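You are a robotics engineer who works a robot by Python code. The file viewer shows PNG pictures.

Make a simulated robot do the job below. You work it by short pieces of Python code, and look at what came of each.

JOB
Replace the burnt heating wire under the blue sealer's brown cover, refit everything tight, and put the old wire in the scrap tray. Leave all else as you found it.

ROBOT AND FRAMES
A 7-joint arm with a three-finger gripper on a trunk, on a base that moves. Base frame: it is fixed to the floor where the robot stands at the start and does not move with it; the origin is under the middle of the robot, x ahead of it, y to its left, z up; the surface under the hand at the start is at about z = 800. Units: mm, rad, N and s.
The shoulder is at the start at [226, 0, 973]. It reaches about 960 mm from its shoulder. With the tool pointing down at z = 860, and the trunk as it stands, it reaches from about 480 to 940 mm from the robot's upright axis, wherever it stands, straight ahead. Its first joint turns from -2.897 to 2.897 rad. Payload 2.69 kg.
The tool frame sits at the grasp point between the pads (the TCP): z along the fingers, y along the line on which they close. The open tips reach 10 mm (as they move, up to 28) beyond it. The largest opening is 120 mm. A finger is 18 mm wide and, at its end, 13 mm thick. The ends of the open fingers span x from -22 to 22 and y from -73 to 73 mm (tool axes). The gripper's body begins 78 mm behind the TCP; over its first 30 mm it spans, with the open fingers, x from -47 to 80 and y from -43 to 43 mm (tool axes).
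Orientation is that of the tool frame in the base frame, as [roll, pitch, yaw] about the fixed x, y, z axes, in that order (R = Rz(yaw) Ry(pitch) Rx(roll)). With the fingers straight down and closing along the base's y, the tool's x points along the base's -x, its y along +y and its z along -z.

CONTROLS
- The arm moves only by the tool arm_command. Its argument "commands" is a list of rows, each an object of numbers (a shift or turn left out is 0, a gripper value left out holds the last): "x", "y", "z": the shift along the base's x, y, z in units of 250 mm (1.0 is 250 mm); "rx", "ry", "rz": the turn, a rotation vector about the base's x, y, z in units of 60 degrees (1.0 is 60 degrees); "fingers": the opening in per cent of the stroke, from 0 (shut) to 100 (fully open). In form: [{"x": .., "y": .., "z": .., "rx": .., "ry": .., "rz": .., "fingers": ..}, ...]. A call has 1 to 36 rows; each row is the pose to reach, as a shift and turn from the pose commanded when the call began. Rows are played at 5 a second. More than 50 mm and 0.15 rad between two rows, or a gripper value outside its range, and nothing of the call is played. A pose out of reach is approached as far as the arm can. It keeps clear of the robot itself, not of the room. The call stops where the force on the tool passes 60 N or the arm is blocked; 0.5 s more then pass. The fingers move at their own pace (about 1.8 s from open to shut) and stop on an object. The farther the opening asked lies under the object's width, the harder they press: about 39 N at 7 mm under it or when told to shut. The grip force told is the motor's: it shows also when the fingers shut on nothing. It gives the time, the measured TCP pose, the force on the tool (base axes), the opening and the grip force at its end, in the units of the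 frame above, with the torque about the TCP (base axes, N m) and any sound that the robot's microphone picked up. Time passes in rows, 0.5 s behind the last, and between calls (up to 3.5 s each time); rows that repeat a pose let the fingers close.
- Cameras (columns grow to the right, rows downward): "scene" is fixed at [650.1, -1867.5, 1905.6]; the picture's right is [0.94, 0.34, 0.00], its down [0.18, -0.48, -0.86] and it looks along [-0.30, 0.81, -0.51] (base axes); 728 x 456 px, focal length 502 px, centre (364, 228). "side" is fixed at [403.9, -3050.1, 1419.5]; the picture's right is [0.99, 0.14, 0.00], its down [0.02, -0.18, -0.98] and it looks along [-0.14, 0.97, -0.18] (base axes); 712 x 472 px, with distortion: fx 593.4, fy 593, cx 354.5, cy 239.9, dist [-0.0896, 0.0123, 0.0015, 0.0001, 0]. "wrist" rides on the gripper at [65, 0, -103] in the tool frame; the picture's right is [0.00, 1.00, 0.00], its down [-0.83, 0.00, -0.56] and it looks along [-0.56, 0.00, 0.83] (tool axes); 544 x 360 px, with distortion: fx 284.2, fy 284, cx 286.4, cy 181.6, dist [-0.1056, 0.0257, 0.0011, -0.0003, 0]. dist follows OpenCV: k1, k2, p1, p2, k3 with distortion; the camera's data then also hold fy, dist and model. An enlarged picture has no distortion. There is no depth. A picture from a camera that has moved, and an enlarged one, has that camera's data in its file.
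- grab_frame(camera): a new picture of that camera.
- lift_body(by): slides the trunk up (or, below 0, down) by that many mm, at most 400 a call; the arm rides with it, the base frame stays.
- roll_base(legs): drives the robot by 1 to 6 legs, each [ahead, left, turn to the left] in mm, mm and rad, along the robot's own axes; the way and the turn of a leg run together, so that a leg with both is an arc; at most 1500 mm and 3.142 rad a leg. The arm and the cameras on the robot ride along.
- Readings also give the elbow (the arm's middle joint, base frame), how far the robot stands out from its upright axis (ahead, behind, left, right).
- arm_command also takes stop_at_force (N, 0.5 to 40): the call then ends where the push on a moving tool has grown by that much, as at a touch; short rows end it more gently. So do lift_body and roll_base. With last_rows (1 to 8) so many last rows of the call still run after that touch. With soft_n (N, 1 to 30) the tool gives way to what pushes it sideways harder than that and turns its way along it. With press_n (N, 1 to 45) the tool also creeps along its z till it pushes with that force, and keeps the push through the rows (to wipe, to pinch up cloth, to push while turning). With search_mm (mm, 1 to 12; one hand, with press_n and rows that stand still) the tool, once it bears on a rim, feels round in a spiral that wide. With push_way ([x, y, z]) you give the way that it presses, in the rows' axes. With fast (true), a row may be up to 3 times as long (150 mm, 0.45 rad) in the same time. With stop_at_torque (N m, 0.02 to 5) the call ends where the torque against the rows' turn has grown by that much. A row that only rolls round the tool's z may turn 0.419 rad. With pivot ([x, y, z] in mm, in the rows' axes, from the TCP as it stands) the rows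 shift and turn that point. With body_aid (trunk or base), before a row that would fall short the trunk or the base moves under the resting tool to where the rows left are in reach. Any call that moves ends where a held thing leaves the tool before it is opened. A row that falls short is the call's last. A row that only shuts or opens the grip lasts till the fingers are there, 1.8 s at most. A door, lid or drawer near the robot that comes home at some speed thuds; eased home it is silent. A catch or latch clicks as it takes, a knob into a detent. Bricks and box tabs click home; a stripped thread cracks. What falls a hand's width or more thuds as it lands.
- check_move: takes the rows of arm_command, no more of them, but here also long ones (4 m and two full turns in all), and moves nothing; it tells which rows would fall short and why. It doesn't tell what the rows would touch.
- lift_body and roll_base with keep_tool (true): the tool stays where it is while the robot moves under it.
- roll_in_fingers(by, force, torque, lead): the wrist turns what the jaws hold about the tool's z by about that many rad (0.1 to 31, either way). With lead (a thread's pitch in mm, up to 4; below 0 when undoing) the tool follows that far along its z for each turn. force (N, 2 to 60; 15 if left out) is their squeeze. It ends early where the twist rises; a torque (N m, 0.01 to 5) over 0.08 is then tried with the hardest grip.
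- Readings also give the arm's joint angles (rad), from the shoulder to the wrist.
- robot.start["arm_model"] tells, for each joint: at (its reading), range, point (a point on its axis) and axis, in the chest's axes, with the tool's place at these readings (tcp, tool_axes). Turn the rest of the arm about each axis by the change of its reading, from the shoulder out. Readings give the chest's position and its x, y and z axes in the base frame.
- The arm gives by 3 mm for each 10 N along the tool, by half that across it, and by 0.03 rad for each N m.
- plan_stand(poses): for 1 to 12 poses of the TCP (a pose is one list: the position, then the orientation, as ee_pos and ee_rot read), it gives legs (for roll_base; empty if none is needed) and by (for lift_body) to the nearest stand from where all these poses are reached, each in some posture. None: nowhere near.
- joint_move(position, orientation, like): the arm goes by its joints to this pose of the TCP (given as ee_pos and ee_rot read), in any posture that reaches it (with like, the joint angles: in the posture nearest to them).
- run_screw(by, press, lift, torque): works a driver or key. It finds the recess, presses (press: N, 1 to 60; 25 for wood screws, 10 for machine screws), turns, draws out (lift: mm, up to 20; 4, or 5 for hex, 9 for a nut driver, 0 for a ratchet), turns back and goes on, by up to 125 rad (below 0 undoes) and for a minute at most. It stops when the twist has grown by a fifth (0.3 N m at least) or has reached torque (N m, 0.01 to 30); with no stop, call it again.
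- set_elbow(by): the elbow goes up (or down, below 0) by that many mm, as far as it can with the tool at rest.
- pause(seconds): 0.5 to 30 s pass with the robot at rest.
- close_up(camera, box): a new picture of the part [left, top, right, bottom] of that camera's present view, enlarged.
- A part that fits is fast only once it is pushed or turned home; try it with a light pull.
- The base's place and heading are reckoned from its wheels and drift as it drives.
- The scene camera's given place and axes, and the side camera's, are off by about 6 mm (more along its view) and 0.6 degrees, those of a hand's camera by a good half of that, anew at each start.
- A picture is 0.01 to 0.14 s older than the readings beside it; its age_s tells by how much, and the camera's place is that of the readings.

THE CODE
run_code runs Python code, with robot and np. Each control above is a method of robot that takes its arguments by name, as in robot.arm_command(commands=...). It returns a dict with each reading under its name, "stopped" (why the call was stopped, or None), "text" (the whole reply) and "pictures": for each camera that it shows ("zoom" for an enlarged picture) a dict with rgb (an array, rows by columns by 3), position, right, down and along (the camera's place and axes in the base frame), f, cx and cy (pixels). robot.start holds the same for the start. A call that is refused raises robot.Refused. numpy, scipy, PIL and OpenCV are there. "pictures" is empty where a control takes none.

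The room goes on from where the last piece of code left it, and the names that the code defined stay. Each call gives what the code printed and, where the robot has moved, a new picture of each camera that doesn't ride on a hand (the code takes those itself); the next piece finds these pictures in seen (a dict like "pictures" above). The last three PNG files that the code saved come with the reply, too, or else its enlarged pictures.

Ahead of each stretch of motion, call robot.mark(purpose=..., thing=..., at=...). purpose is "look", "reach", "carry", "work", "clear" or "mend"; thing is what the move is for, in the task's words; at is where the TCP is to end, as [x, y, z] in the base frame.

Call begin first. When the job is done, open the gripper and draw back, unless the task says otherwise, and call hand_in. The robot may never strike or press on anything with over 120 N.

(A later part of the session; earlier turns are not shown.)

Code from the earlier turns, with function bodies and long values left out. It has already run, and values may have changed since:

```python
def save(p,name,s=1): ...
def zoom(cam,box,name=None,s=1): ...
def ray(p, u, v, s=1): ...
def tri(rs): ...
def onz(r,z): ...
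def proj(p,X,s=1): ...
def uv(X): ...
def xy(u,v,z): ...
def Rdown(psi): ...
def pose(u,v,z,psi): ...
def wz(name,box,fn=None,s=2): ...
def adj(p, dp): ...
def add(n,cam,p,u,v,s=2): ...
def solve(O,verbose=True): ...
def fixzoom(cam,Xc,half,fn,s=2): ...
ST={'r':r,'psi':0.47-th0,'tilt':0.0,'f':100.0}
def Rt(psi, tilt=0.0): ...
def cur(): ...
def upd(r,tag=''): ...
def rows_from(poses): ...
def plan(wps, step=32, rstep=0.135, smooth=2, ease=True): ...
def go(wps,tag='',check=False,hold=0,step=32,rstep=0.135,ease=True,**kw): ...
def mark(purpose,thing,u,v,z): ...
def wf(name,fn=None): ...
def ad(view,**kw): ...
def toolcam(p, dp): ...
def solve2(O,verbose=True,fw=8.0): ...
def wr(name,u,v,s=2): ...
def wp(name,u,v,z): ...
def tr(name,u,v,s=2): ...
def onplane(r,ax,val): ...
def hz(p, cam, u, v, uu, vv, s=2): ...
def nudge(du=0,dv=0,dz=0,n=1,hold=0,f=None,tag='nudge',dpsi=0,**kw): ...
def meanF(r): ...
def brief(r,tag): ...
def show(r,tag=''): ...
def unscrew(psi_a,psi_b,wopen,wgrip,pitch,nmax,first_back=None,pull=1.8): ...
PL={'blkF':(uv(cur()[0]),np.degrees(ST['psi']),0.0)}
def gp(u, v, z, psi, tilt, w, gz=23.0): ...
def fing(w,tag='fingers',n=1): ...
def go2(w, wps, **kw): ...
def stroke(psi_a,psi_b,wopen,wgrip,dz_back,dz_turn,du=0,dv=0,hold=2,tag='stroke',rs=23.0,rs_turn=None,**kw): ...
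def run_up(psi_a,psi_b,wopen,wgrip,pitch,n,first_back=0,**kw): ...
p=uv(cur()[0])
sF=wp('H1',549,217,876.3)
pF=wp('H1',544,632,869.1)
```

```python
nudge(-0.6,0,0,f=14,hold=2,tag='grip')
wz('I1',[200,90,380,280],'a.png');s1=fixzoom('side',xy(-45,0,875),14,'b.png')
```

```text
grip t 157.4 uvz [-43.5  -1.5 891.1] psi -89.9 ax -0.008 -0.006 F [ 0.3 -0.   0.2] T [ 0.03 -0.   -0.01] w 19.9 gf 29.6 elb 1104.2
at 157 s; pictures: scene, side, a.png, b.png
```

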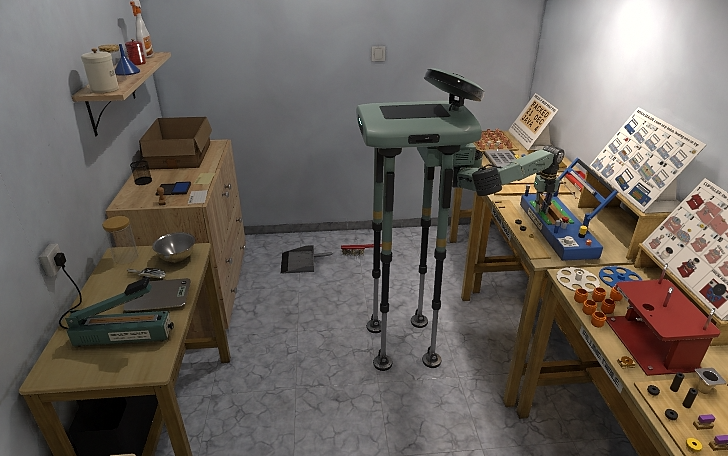

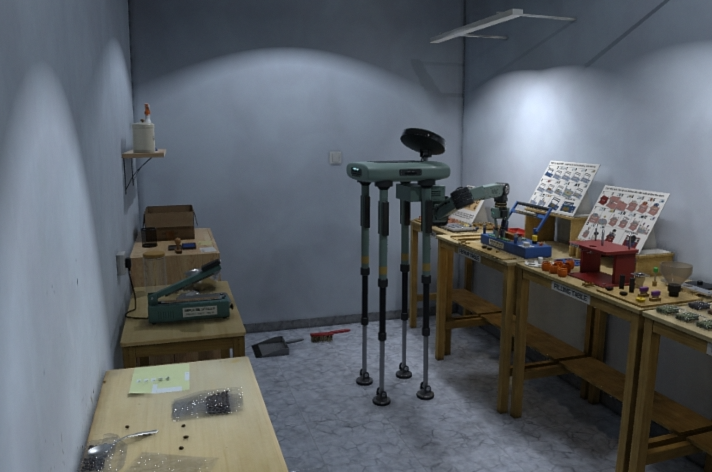

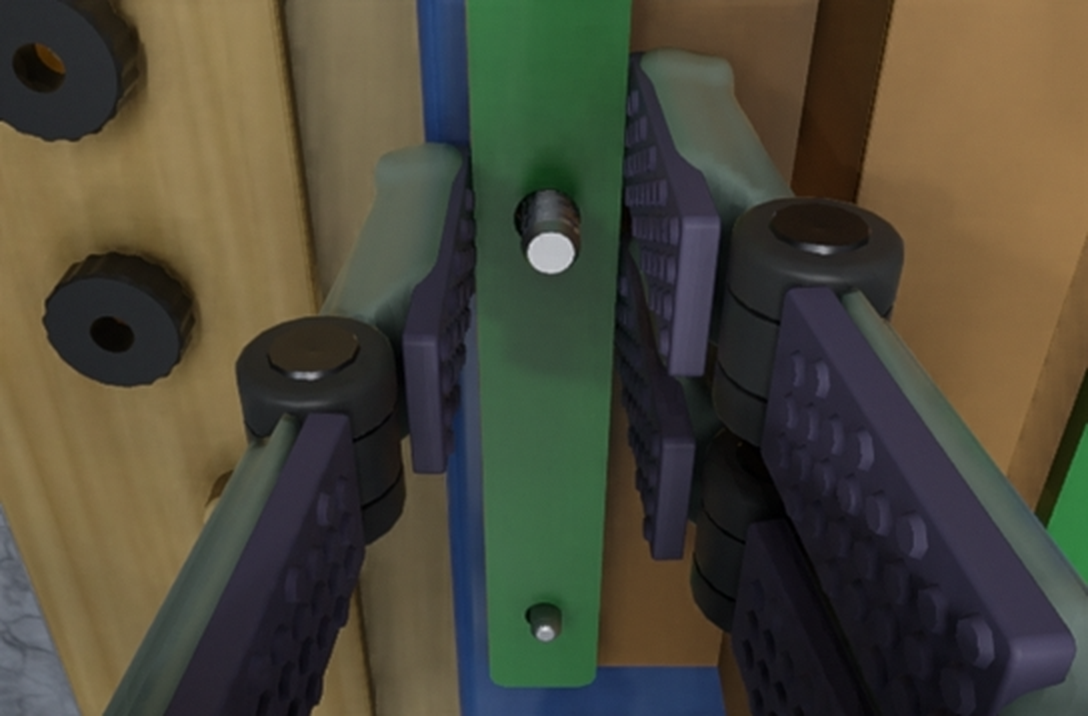

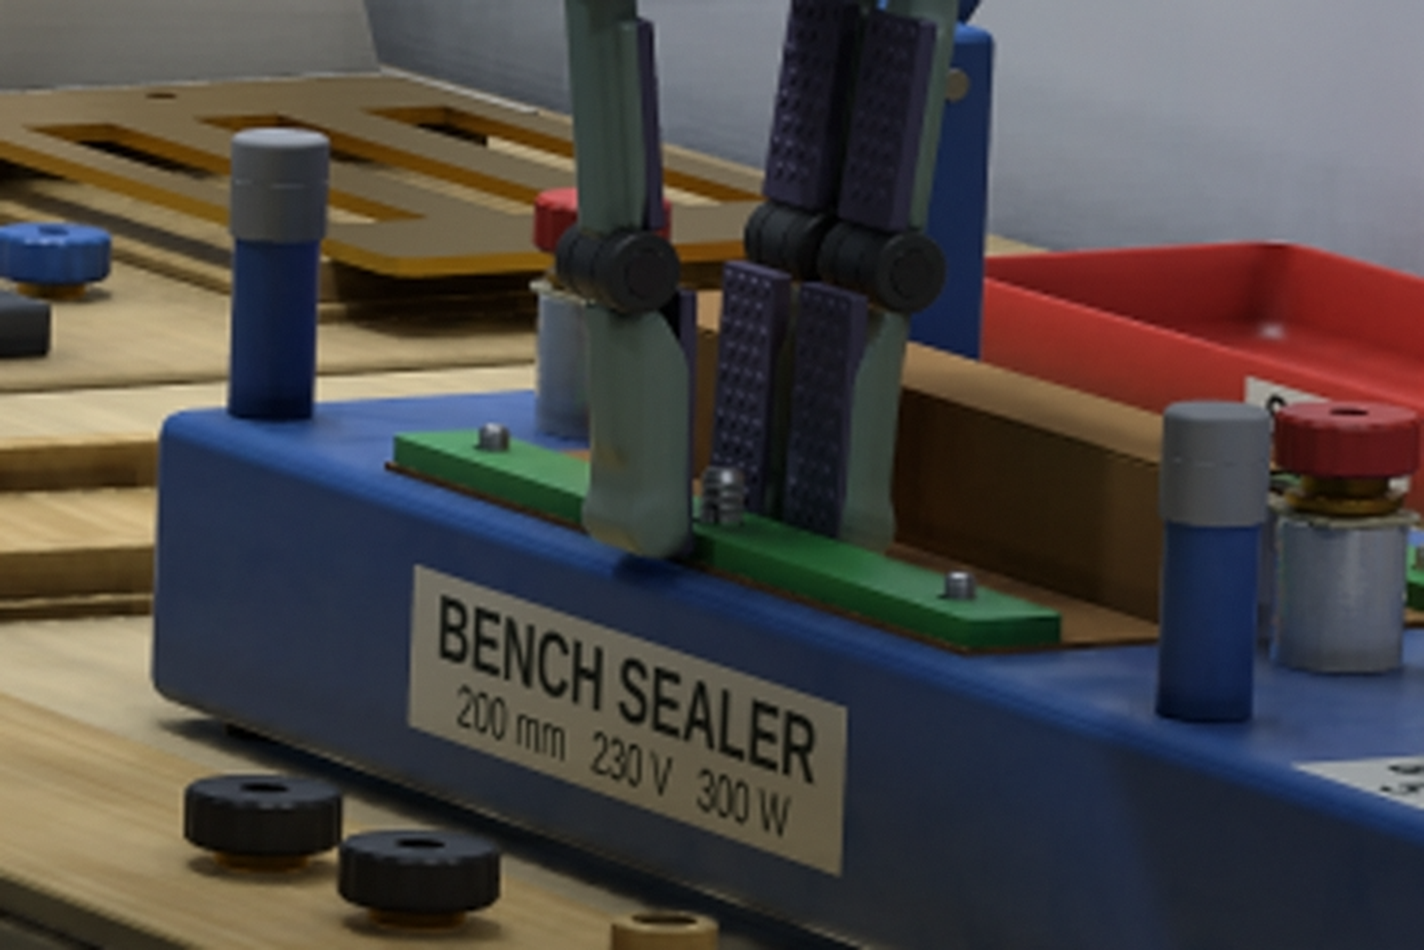

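```python
GR={'barF':(uv(cur()[0]),np.degrees(ST['psi']))}
mark('carry','front green bar',-85,337,842)
nudge(dz=18,n=4,stop_at_force=8,tag='lift')
assert ST['r']['stopped'] is None
go([(-46,5,950,-90,0,None),(-52,50,960,-90,0,None),(-80,290,958,-90,0,None),(-85,333,925,-90,0,None),(-85,337,853,-90,0,None)],'carry',step=30)
wf('J','a.png')
```

```text
lift t 158.7 uvz [-44.   -0.5 909.7] psi -89.9 ax -0.008 -0.006 F [ 0.  -0.1 -0.6] T [0. 0. 0.] w 19.9 gf 30.1 elb 1109.1 
carry t 162.4 uvz [-85.1 338.3 851.7] psi -89.9 ax 0.002 0.003 F [-0.1  0.  -0.8] T [-0.04 -0.    0.01] w 19.9 gf 29.8 elb 1087.1
at 162 s; pictures: scene, side, a.png
```

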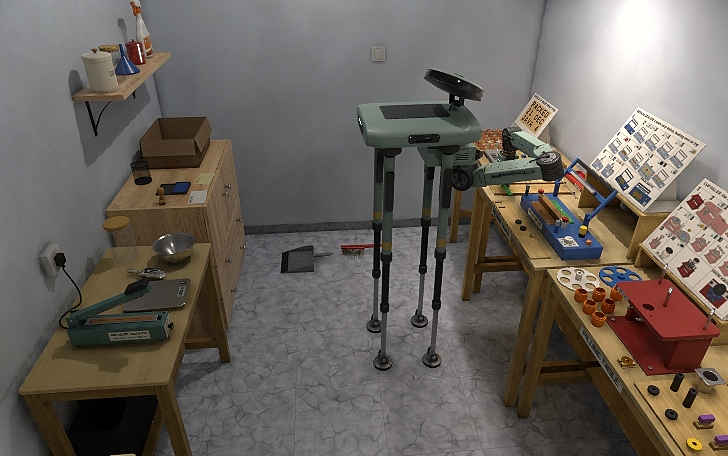

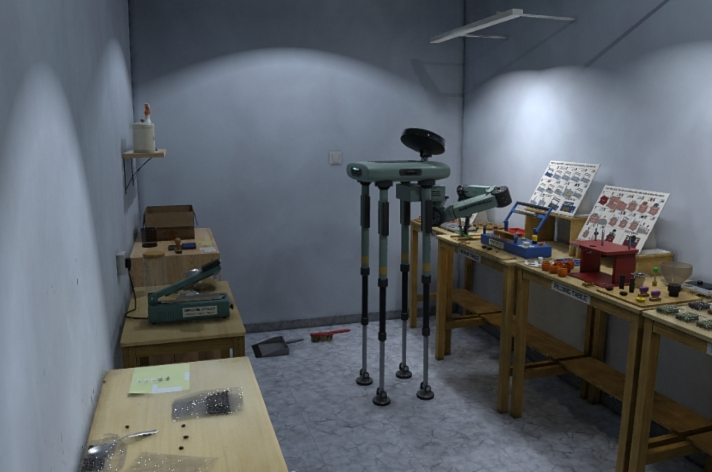

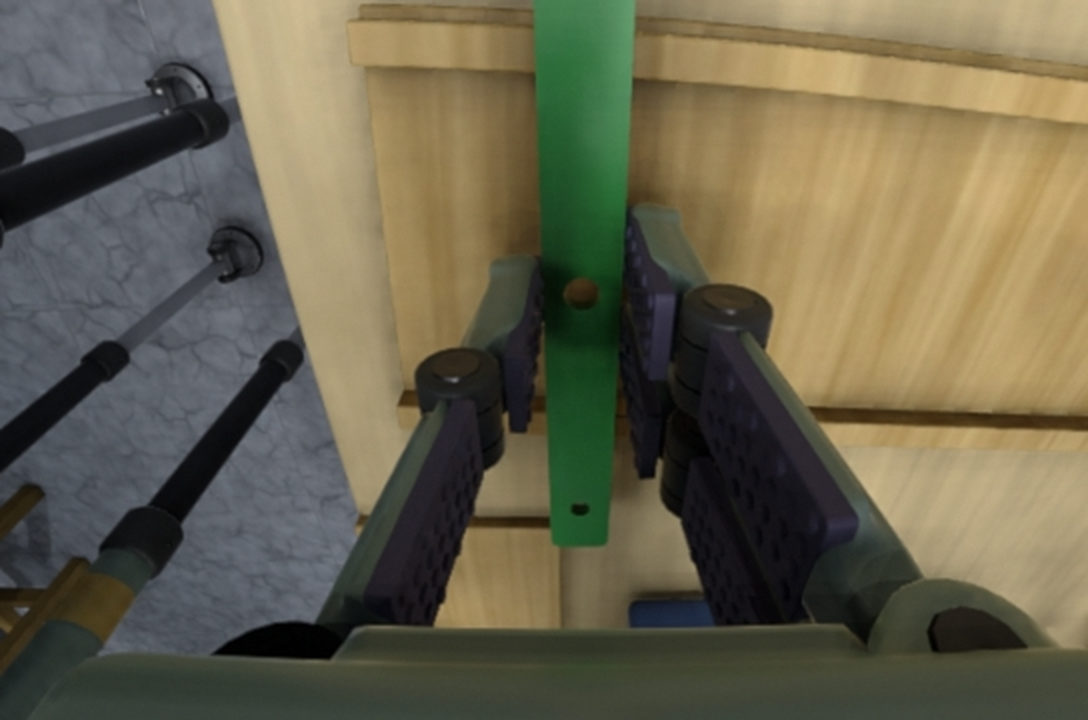

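```python
wz('J1',[200,90,380,280])
nudge(dz=-16,n=8,stop_at_force=2.5,tag='set')
assert ST['r']['stopped']
PL['barF']=(uv(cur()[0]),np.degrees(ST['psi']),0)
p=PL['barF'][0]
mark('reach','rear green bar',49,-1,889)
go2(30,[(p[0],p[1],870,-90,0,30),(-75,300,950,-90,0,30),(0,90,955,-90,0,30),(44,8,935,-90,0,29),(49.2,-1,908,-90,0,29)],tag='toBar',step=32)
wf('K','a.png');wz('K1',[200,90,380,260],'b.png')
```

```text
set t 164.2 uvz [-84.6 337.4 842.2] psi -89.9 ax 0.003 0.001 F [-0.1  0.4  0.9] T [-0.06 -0.02  0.  ] w 19.9 gf 30.1 elb 1080.0 STOP stopped in row 6: the force on the tool changed by as much as was asked; the commanded pose now lies on the row's line, as far along as the tool got
    stopped in row 6: the force on the tool changed by as much as was asked; the commanded pose now lies on the row's line, as far along as the tool got
toBar t 168.2 uvz [ 47.8  -1.  907.5] psi -90.4 ax 0.001 0.006 F [-0.1 -0.4 -0.6] T [ 0.02  0.01 -0.04] w 28.8 gf 0.0 elb 1063.0
at 168 s; pictures: scene, side, a.png, b.png
```

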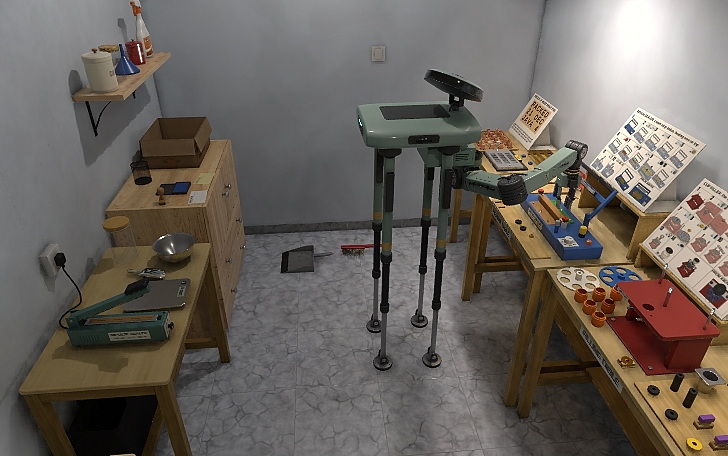

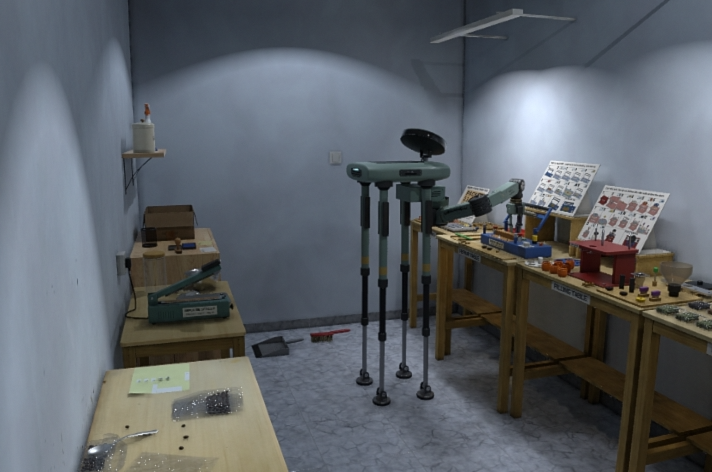

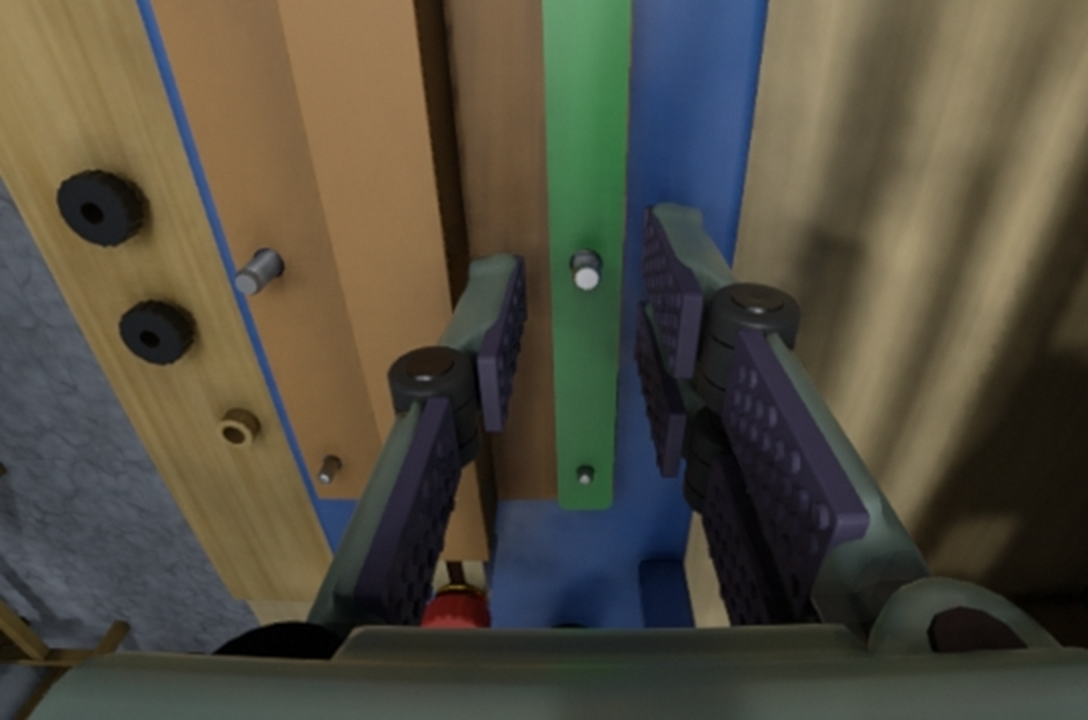

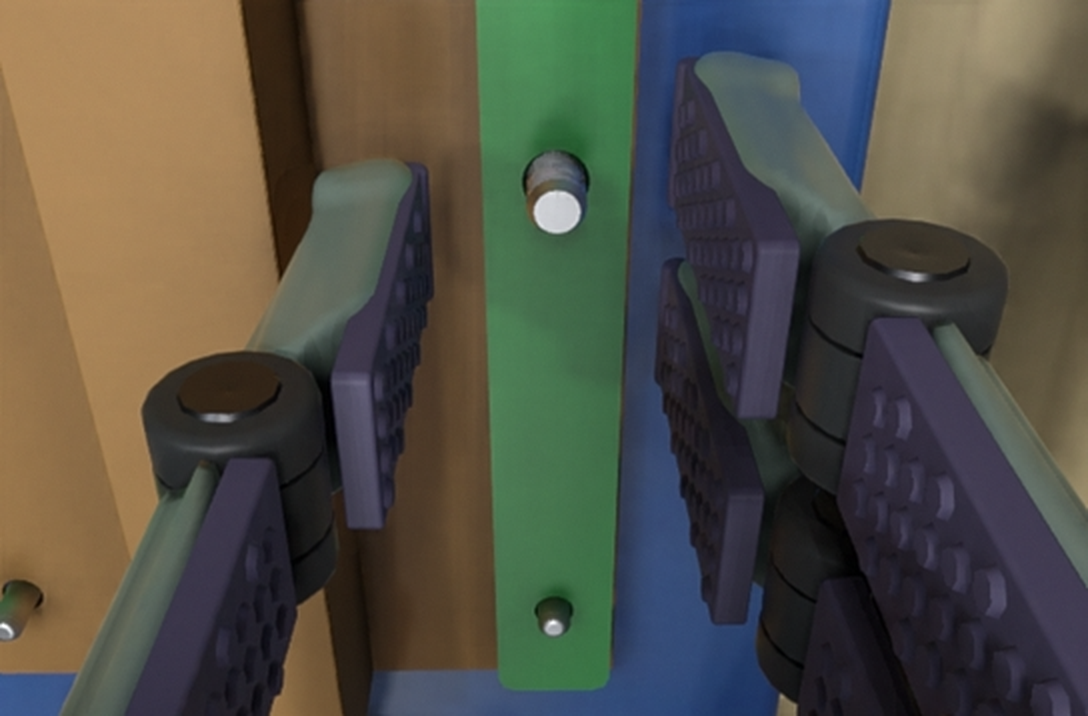

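```python
wz('K2',[100,110,250,260])
sB=wp('K1',557,212,876.3);pB=wp('K1',553,628,869.1);print(sB,pB,np.degrees(np.arctan2(pB[0]-sB[0],sB[1]-pB[1])))
ps=-90+np.degrees(np.arctan2(pB[0]-sB[0],sB[1]-pB[1]))*0.7
go([(sB[0],sB[1],897,ps,0,28),(sB[0],sB[1],884.5,ps,0,28)],'down',step=3.5,stop_at_force=3)
assert ST['r']['stopped']
nudge(0,0,0,f=14,hold=1,tag='grip')
wz('L1',[200,90,380,280],'a.png')
```

```text
[ 50.54  -0.38 876.3 ] [ 50.9 -80.4 869.1] 0.2534116451425621
down t 170.5 uvz [ 50.1  -1.8 890.1] psi -90.0 ax 0.001 -0.003 F [-0.2 -0.6  0.5] T [-0.01  0.04 -0.02] w 27.4 gf 0.0 elb 1055.6 STOP stopped in row 9: the force on the tool changed by as much as was asked; the commanded pose now lies on the row's line, as far along as the tool got
    stopped in row 9: the force on the tool changed by as much as was asked; the commanded pose now lies on the row's line, as far along as the tool got
grip t 171.7 uvz [ 49.9  -1.8 890.1] psi -90.0 ax 0.001 -0.003 F [-0.2 -0.   0.2] T [-0.03  0.04  0.  ] w 19.7 gf 29.7 elb 1055.6
at 172 s; pictures: scene, side, a.png
```

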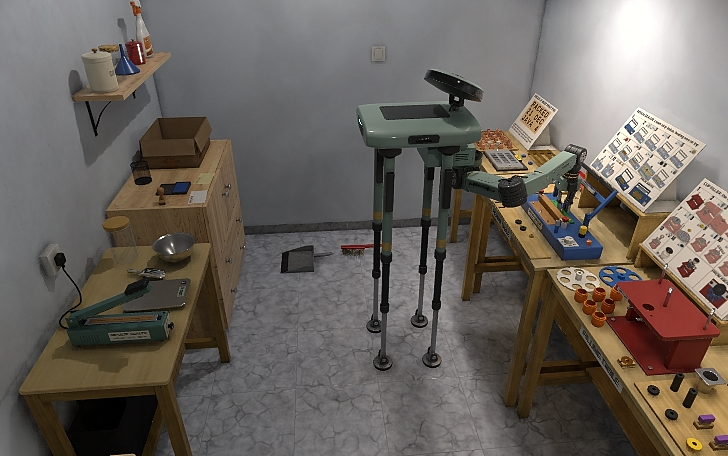

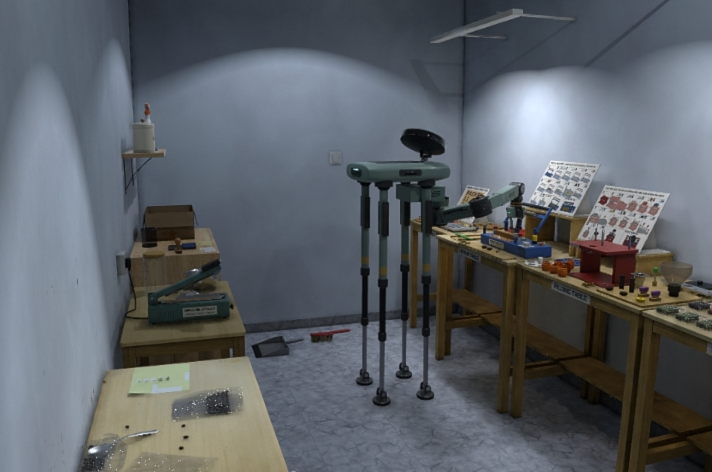

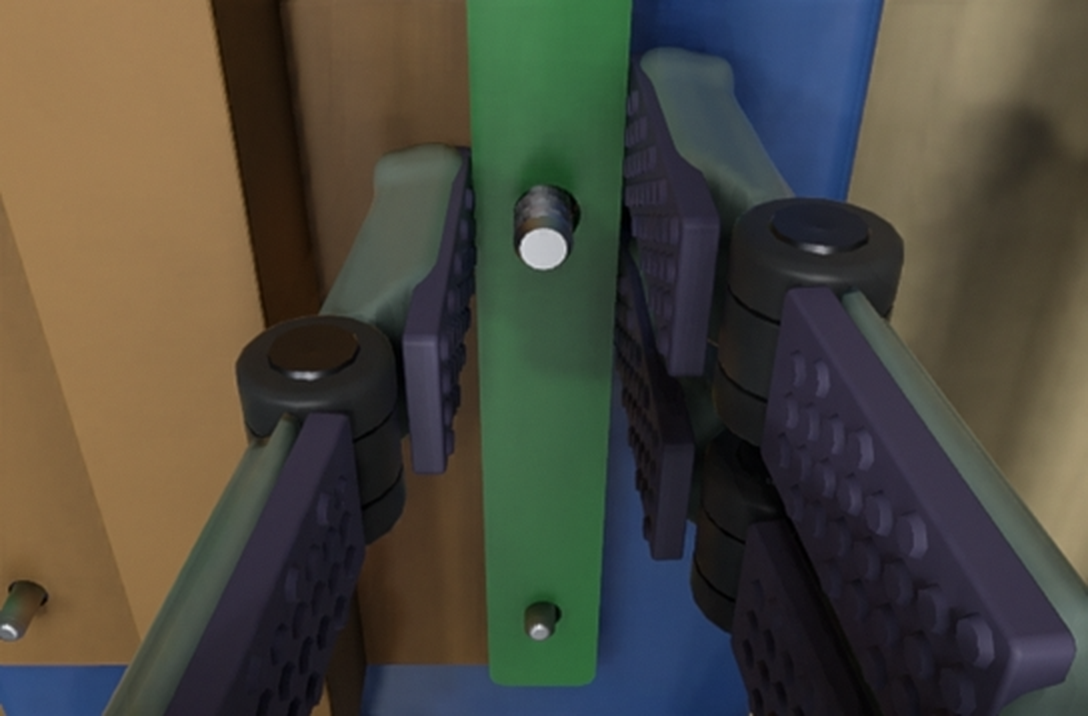

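```python
GR['barB']=(uv(cur()[0]),np.degrees(ST['psi']))
mark('carry','rear green bar',-35,335,842)
nudge(dz=18,n=4,stop_at_force=8,tag='lift')
assert ST['r']['stopped'] is None
go([(46,3,940,-90,0,None),(25,45,960,-90,0,None),(-25,290,958,-90,0,None),(-35,331,925,-90,0,None),(-35,335,851,-90,0,None)],'carry',step=30)
wf('M');wz('M1',[200,90,380,280])
nudge(dz=-14,n=7,stop_at_force=2.5,tag='set')
assert ST['r']['stopped']
PL['barB']=(uv(cur()[0]),np.degrees(ST['psi']),0)
p=PL['barB'][0]
mark('reach','brown cover',2.3,-1,901)
go2(30,[(p[0],p[1],870,-90,0,30),(-30,300,950,-90,0,34),(-5,90,958,-90,0,38),(2,8,942,-90,0,38),(2.3,-1,925,-90,0,38)],tag='toCover',step=32)
wf('N','a.png');wz('N1',[200,90,380,320],'b.png')
```

```text
lift t 172.9 uvz [ 51.1  -2.1 908.2] psi -90.0 ax 0.003 -0.005 F [-0.7  0.4  0.3] T [0.01 0.03 0.  ] w 19.7 gf 30.3 elb 1066.3 
carry t 176.9 uvz [-35.2 335.5 849.5] psi -89.9 ax -0.006 0.004 F [ 0.2  0.  -0.4] T [ 0.    0.   -0.04] w 19.7 gf 30.2 elb 1079.3 
set t 178.6 uvz [-36.1 336.6 842. ] psi -89.8 ax -0.006 0.003 F [ 0.1 -0.2  0.1] T [-0.04 -0.04  0.  ] w 19.7 gf 29.7 elb 1076.6 STOP stopped in row 6: the force on the tool changed by as much as was asked; the commanded pose now lies on the row's line, as far along as the tool got
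    stopped in row 6: the force on the tool changed by as much as was asked; the commanded pose now lies on the row's line, as far along as the tool got
toCover t 182.4 uvz [  1.6  -0.5 926.5] psi -90.0 ax 0.002 -0.001 F [-1.2 -0.9 -0.6] T [ 0.03 -0.05 -0.03] w 38.3 gf 0.1 elb 1086.1
at 182 s; pictures: scene, side, a.png, b.png
```

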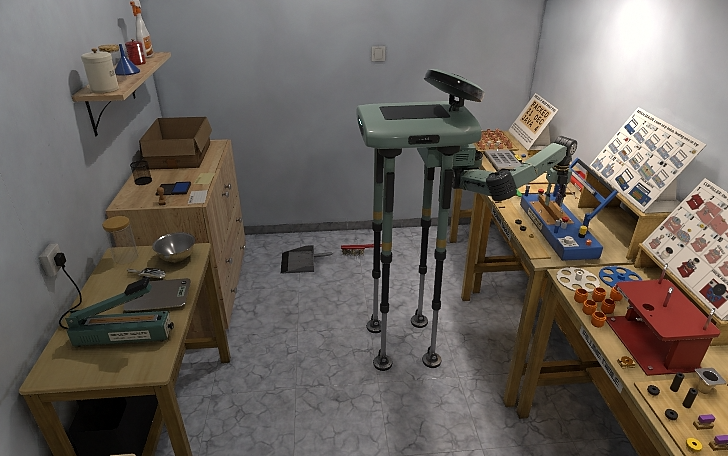

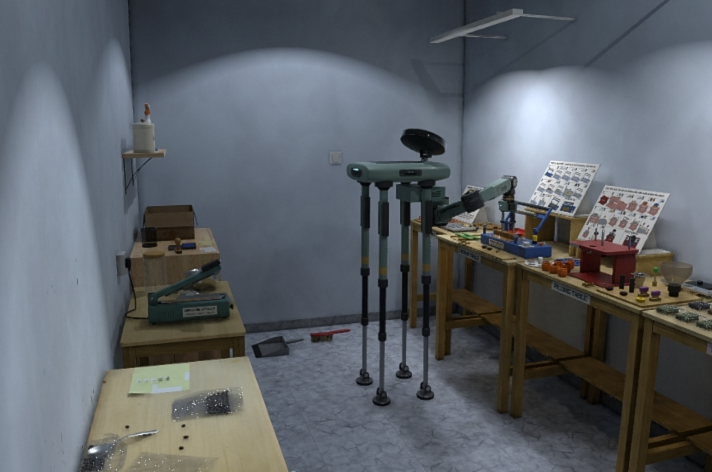

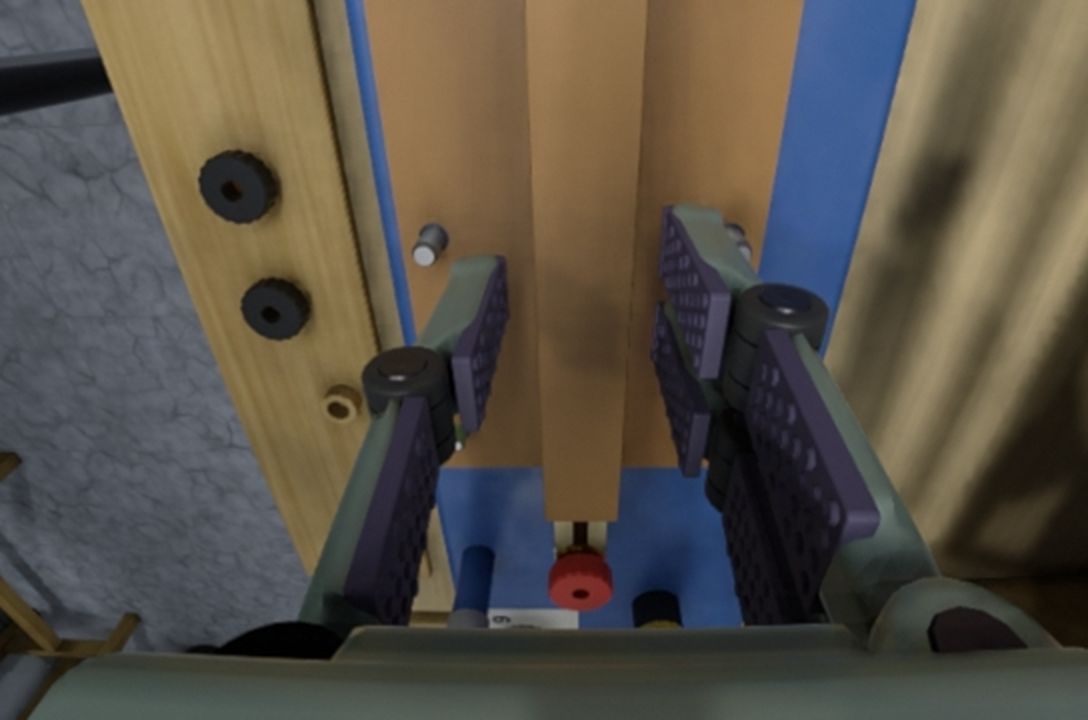

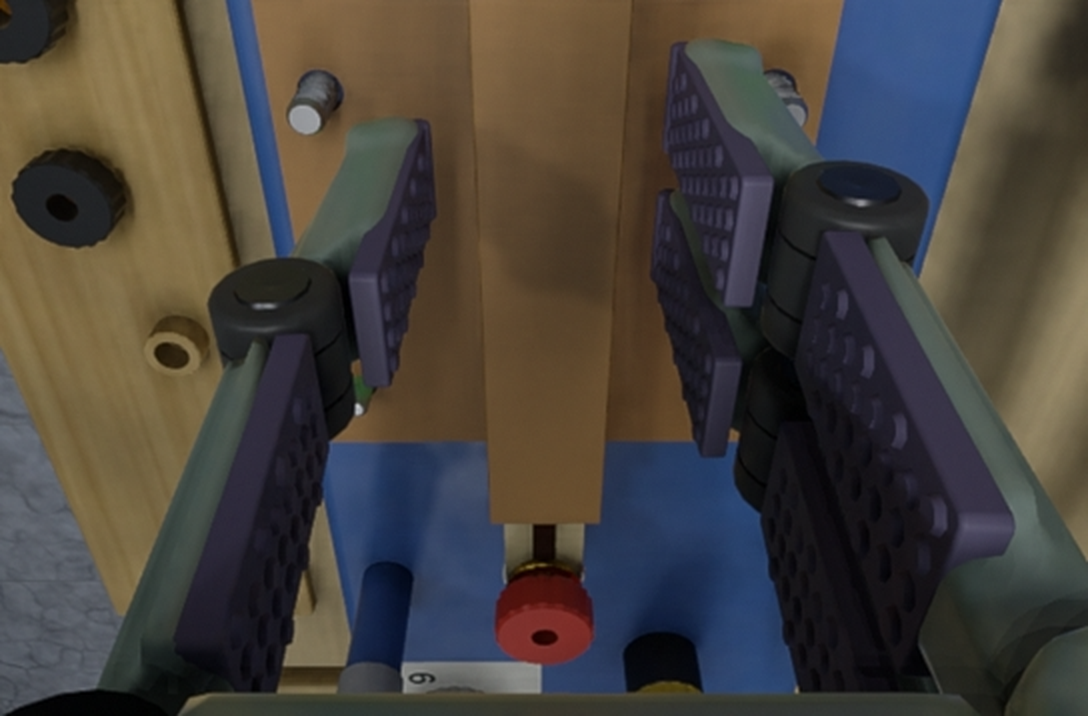

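```python
a1=(wp('N1',470,0,888.4)+wp('N1',632,0,888.4))/2;a2=(wp('N1',491,523,888.4)+wp('N1',600,523,888.4))/2
yaw=np.degrees(np.arctan2(a2[0]-a1[0],a1[1]-a2[1]));print(a1,a2,yaw,wp('N1',544,637,903),wp('N1',305,120,876.3))
uc=np.interp(-1,[a2[1],a1[1]],[a2[0],a1[0]])
go([(uc,-1,912,-90+yaw,0,36),(uc,-1,900,-90+yaw,0,36)],'down',step=9,stop_at_force=6)
assert not ST['r']['stopped']
nudge(f=21,hold=2,tag='grip')
wf('P','a.png');wz('P1',[170,90,410,300],'b.png')
```

```text
[  3.32  23.89 888.4 ] [   4.28 -101.54  888.4 ] 0.43608876675486125 [   4.1  -125.88  903.  ] [-42.78  -2.31 876.3 ]
down t 184.0 uvz [  5.6  -2.1 900.4] psi -89.5 ax -0.000 -0.001 F [ 0.2 -0.2  0. ] T [ 0.01 -0.    0.01] w 36.4 gf 0.0 elb 1071.8 
grip t 185.2 uvz [  3.8  -1.9 899.7] psi -89.5 ax -0.002 -0.001 F [-2.4  0.2  0.3] T [0.02 0.19 0.03] w 27.0 gf 26.6 elb 1072.1
at 185 s; pictures: scene, side, a.png, b.png
```

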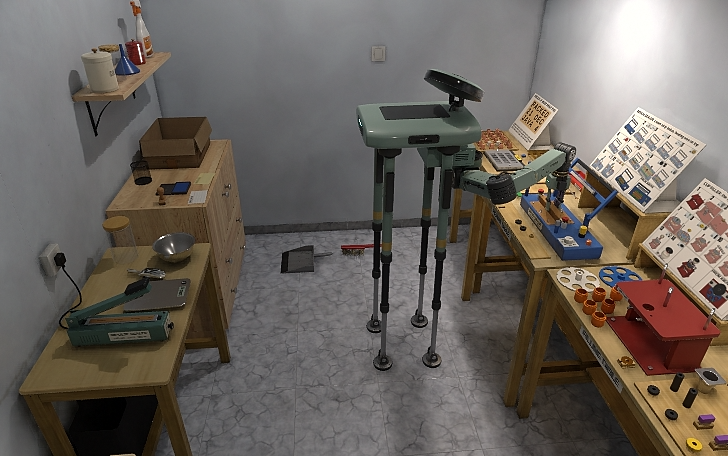

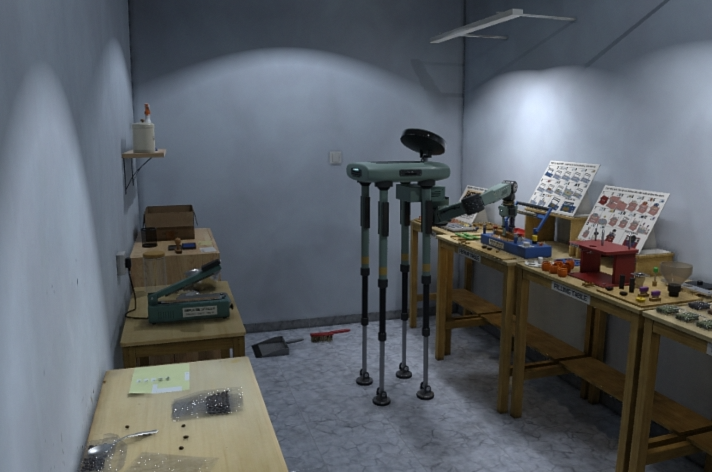

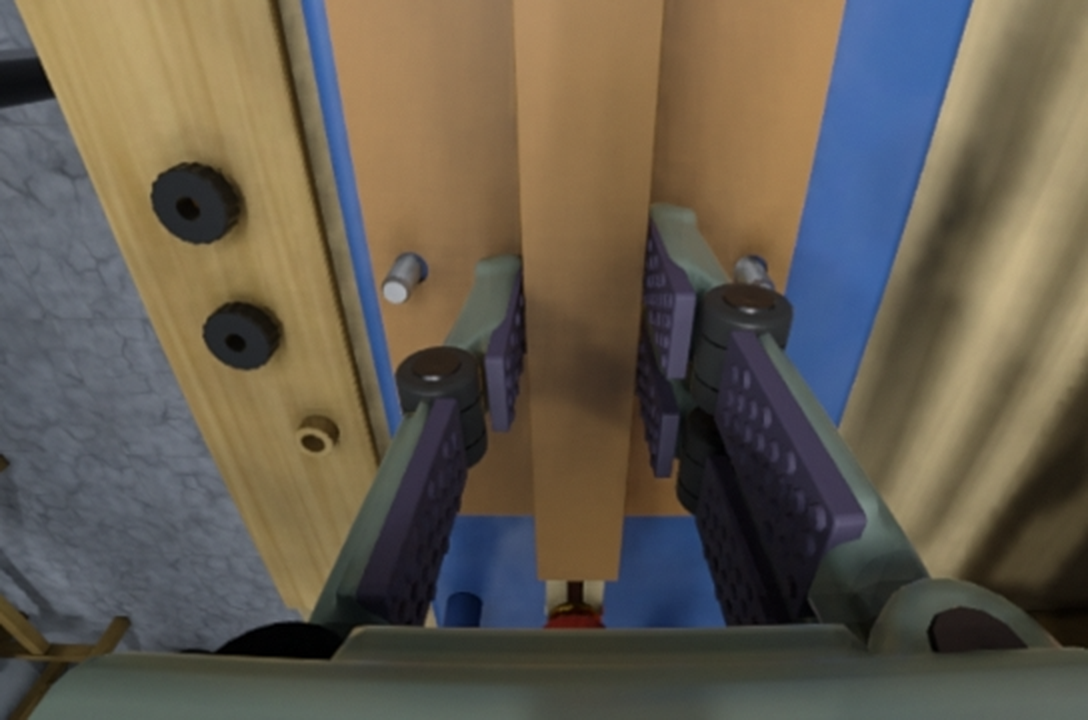

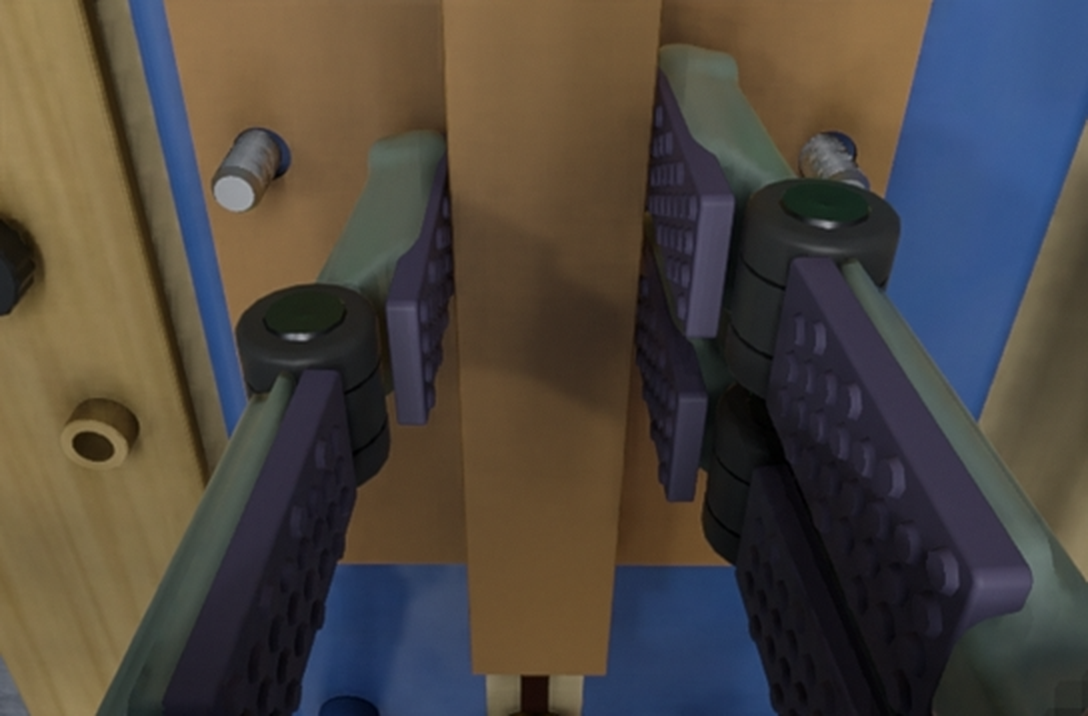

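```python
GR['cover']=(uv(cur()[0]),np.degrees(ST['psi']))
mark('carry','brown cover',62,331,852)
nudge(du=-0.7,dz=32,n=7,stop_at_force=8,tag='lift')
assert ST['r']['stopped'] is None
go([(2,2,960,-90,0,None),(-2,40,970,-90,0,None),(0,275,968,-90,0,None),(50,328,945,-90,0,None),(62,331,910,-90,0,None),(62,331,862,-90,0,None)],'carry',step=30)
wf('Q','a.png')
s1=zoom('scene',[525,180,585,235],'b.png',2)
```

```text
lift t 187.0 uvz [  3.2  -2.1 931.3] psi -89.5 ax -0.000 -0.001 F [ 0.   0.3 -0.3] T [ 0.01 -0.   -0.02] w 27.0 gf 26.5 elb 1088.2 
carry t 191.1 uvz [ 63.7 330.2 862.2] psi -89.9 ax 0.002 0.002 F [-0.3 -0.5 -0.1] T [ 0.04 -0.02  0.02] w 27.0 gf 26.6 elb 1090.1
at 191 s; pictures: scene, side, a.png, b.png
```

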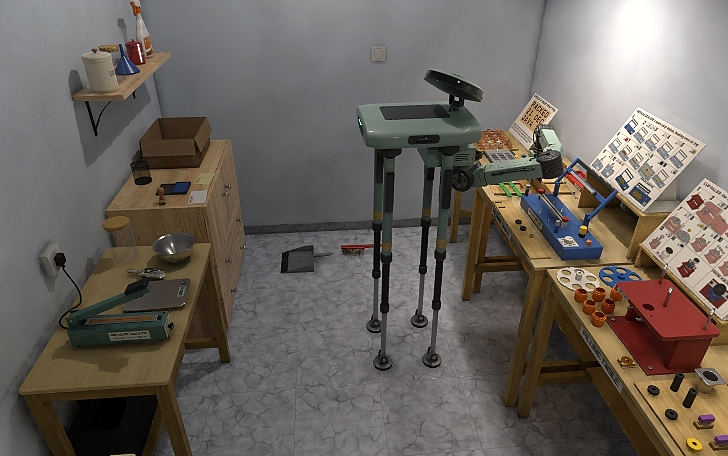

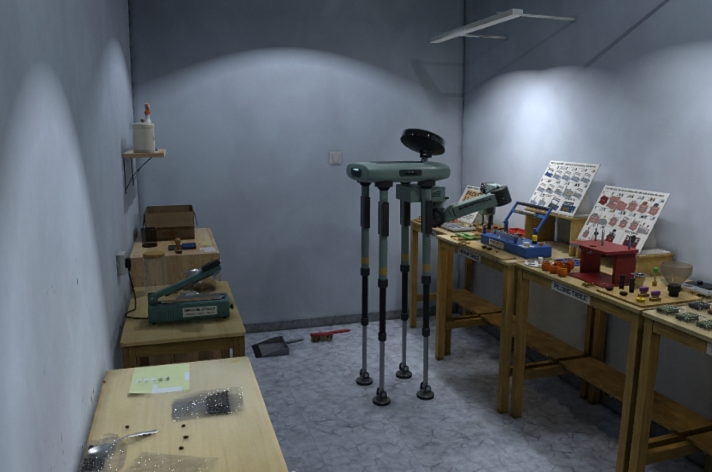

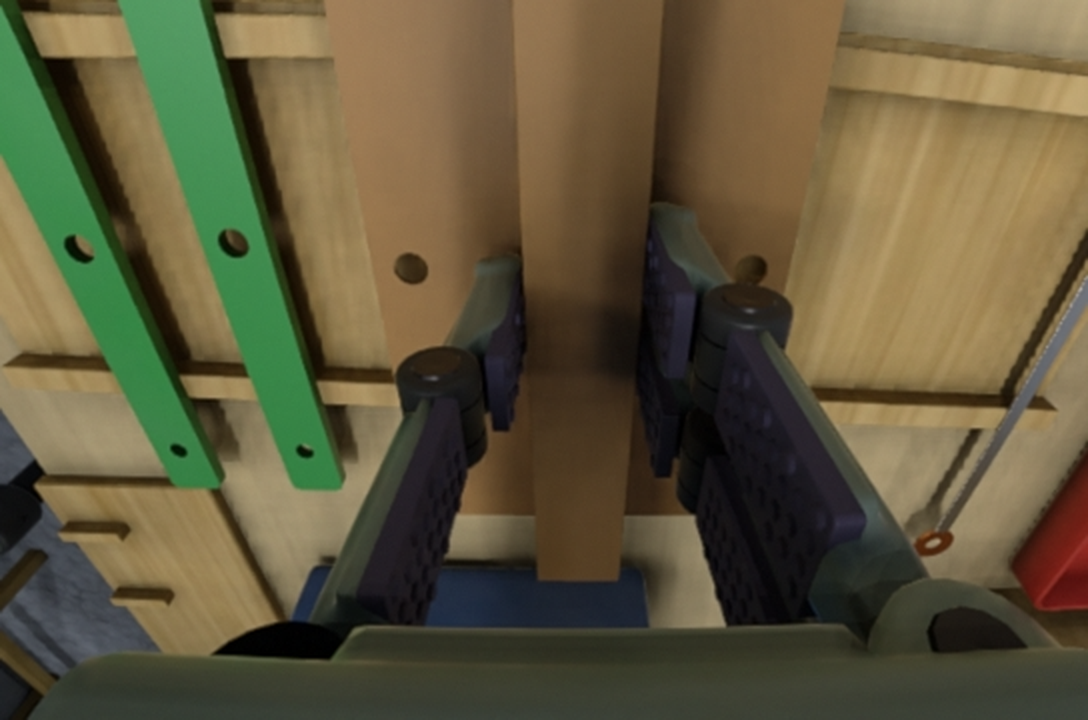

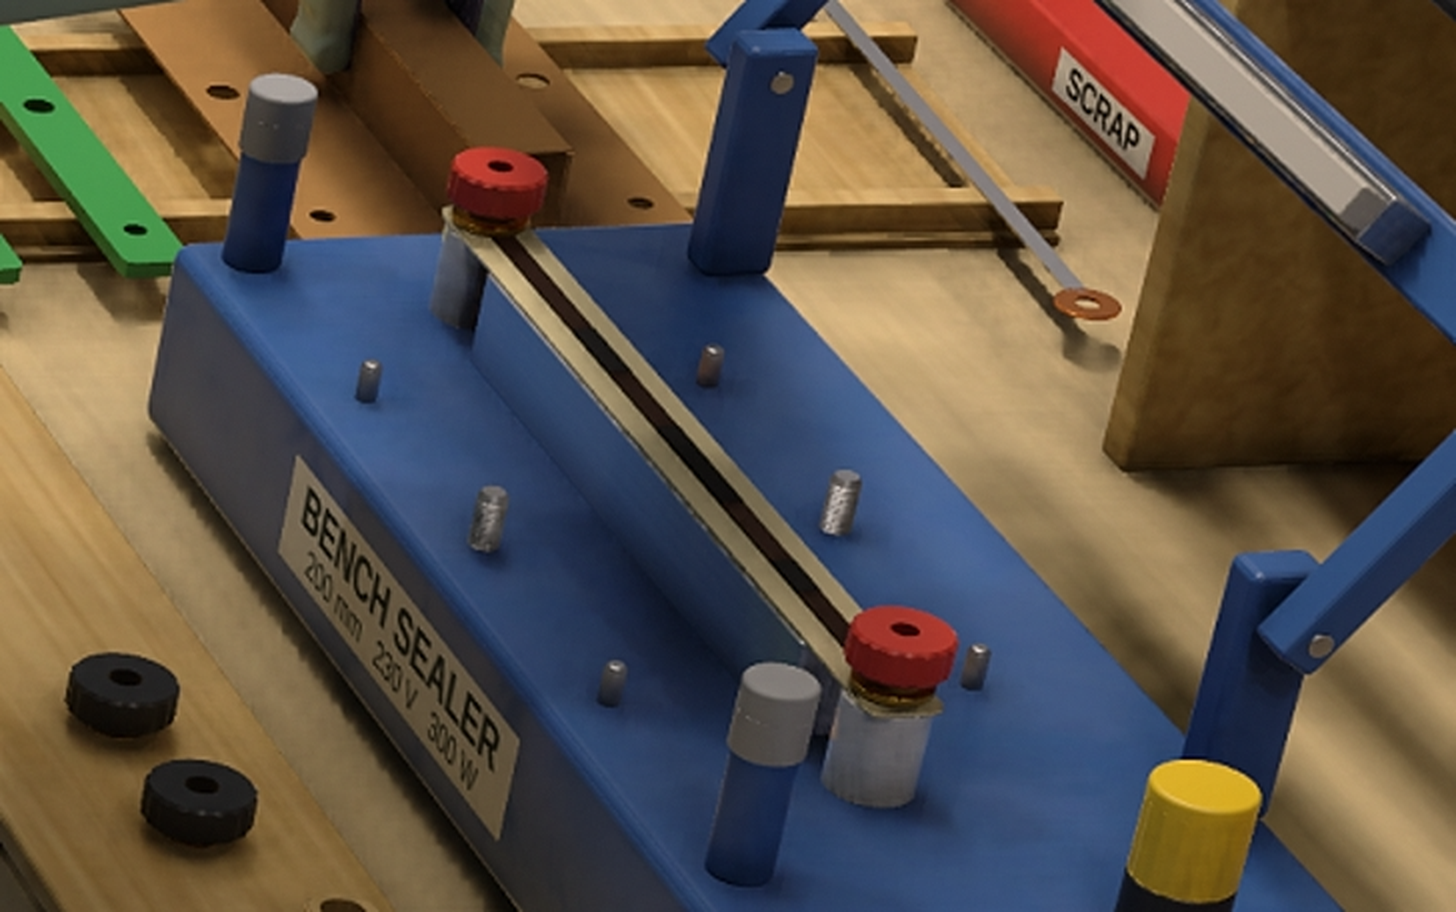

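```python
wz('Q1',[170,90,410,300]);wz('Q2',[400,130,544,310])
nudge(dz=-16,n=8,stop_at_force=2.5,tag='set')
assert ST['r']['stopped']
PL['cover']=(uv(cur()[0]),np.degrees(ST['psi']),0)
p=PL['cover'][0]
mark('reach','left red nut',3,123,922)
go2(37,[(p[0],p[1],885,-90,0,37),(40,280,955,-125,0,35),(8,140,960,-195,0,33),(3,123.3,942,-205,0,33)],tag='toRedL',step=32)
wf('R','a.png');wz('R1',[200,75,380,195],'b.png')
```

```text
set t 192.9 uvz [ 63.3 330.6 853.7] psi -89.9 ax 0.002 0.002 F [0.4 0.8 1. ] T [ 0.04  0.03 -0.01] w 27.0 gf 26.3 elb 1086.1 STOP stopped in row 7: the force on the tool changed by as much as was asked; the commanded pose now lies on the row's line, as far along as the tool got
    stopped in row 7: the force on the tool changed by as much as was asked; the commanded pose now lies on the row's line, as far along as the tool got
toRedL t 197.4 uvz [  2.9 123.  942.7] psi -205.1 ax -0.003 -0.002 F [-0.3  0.  -0.2] T [0.04 0.   0.  ] w 33.2 gf 0.1 elb 1112.6
at 197 s; pictures: scene, side, a.png, b.png
```

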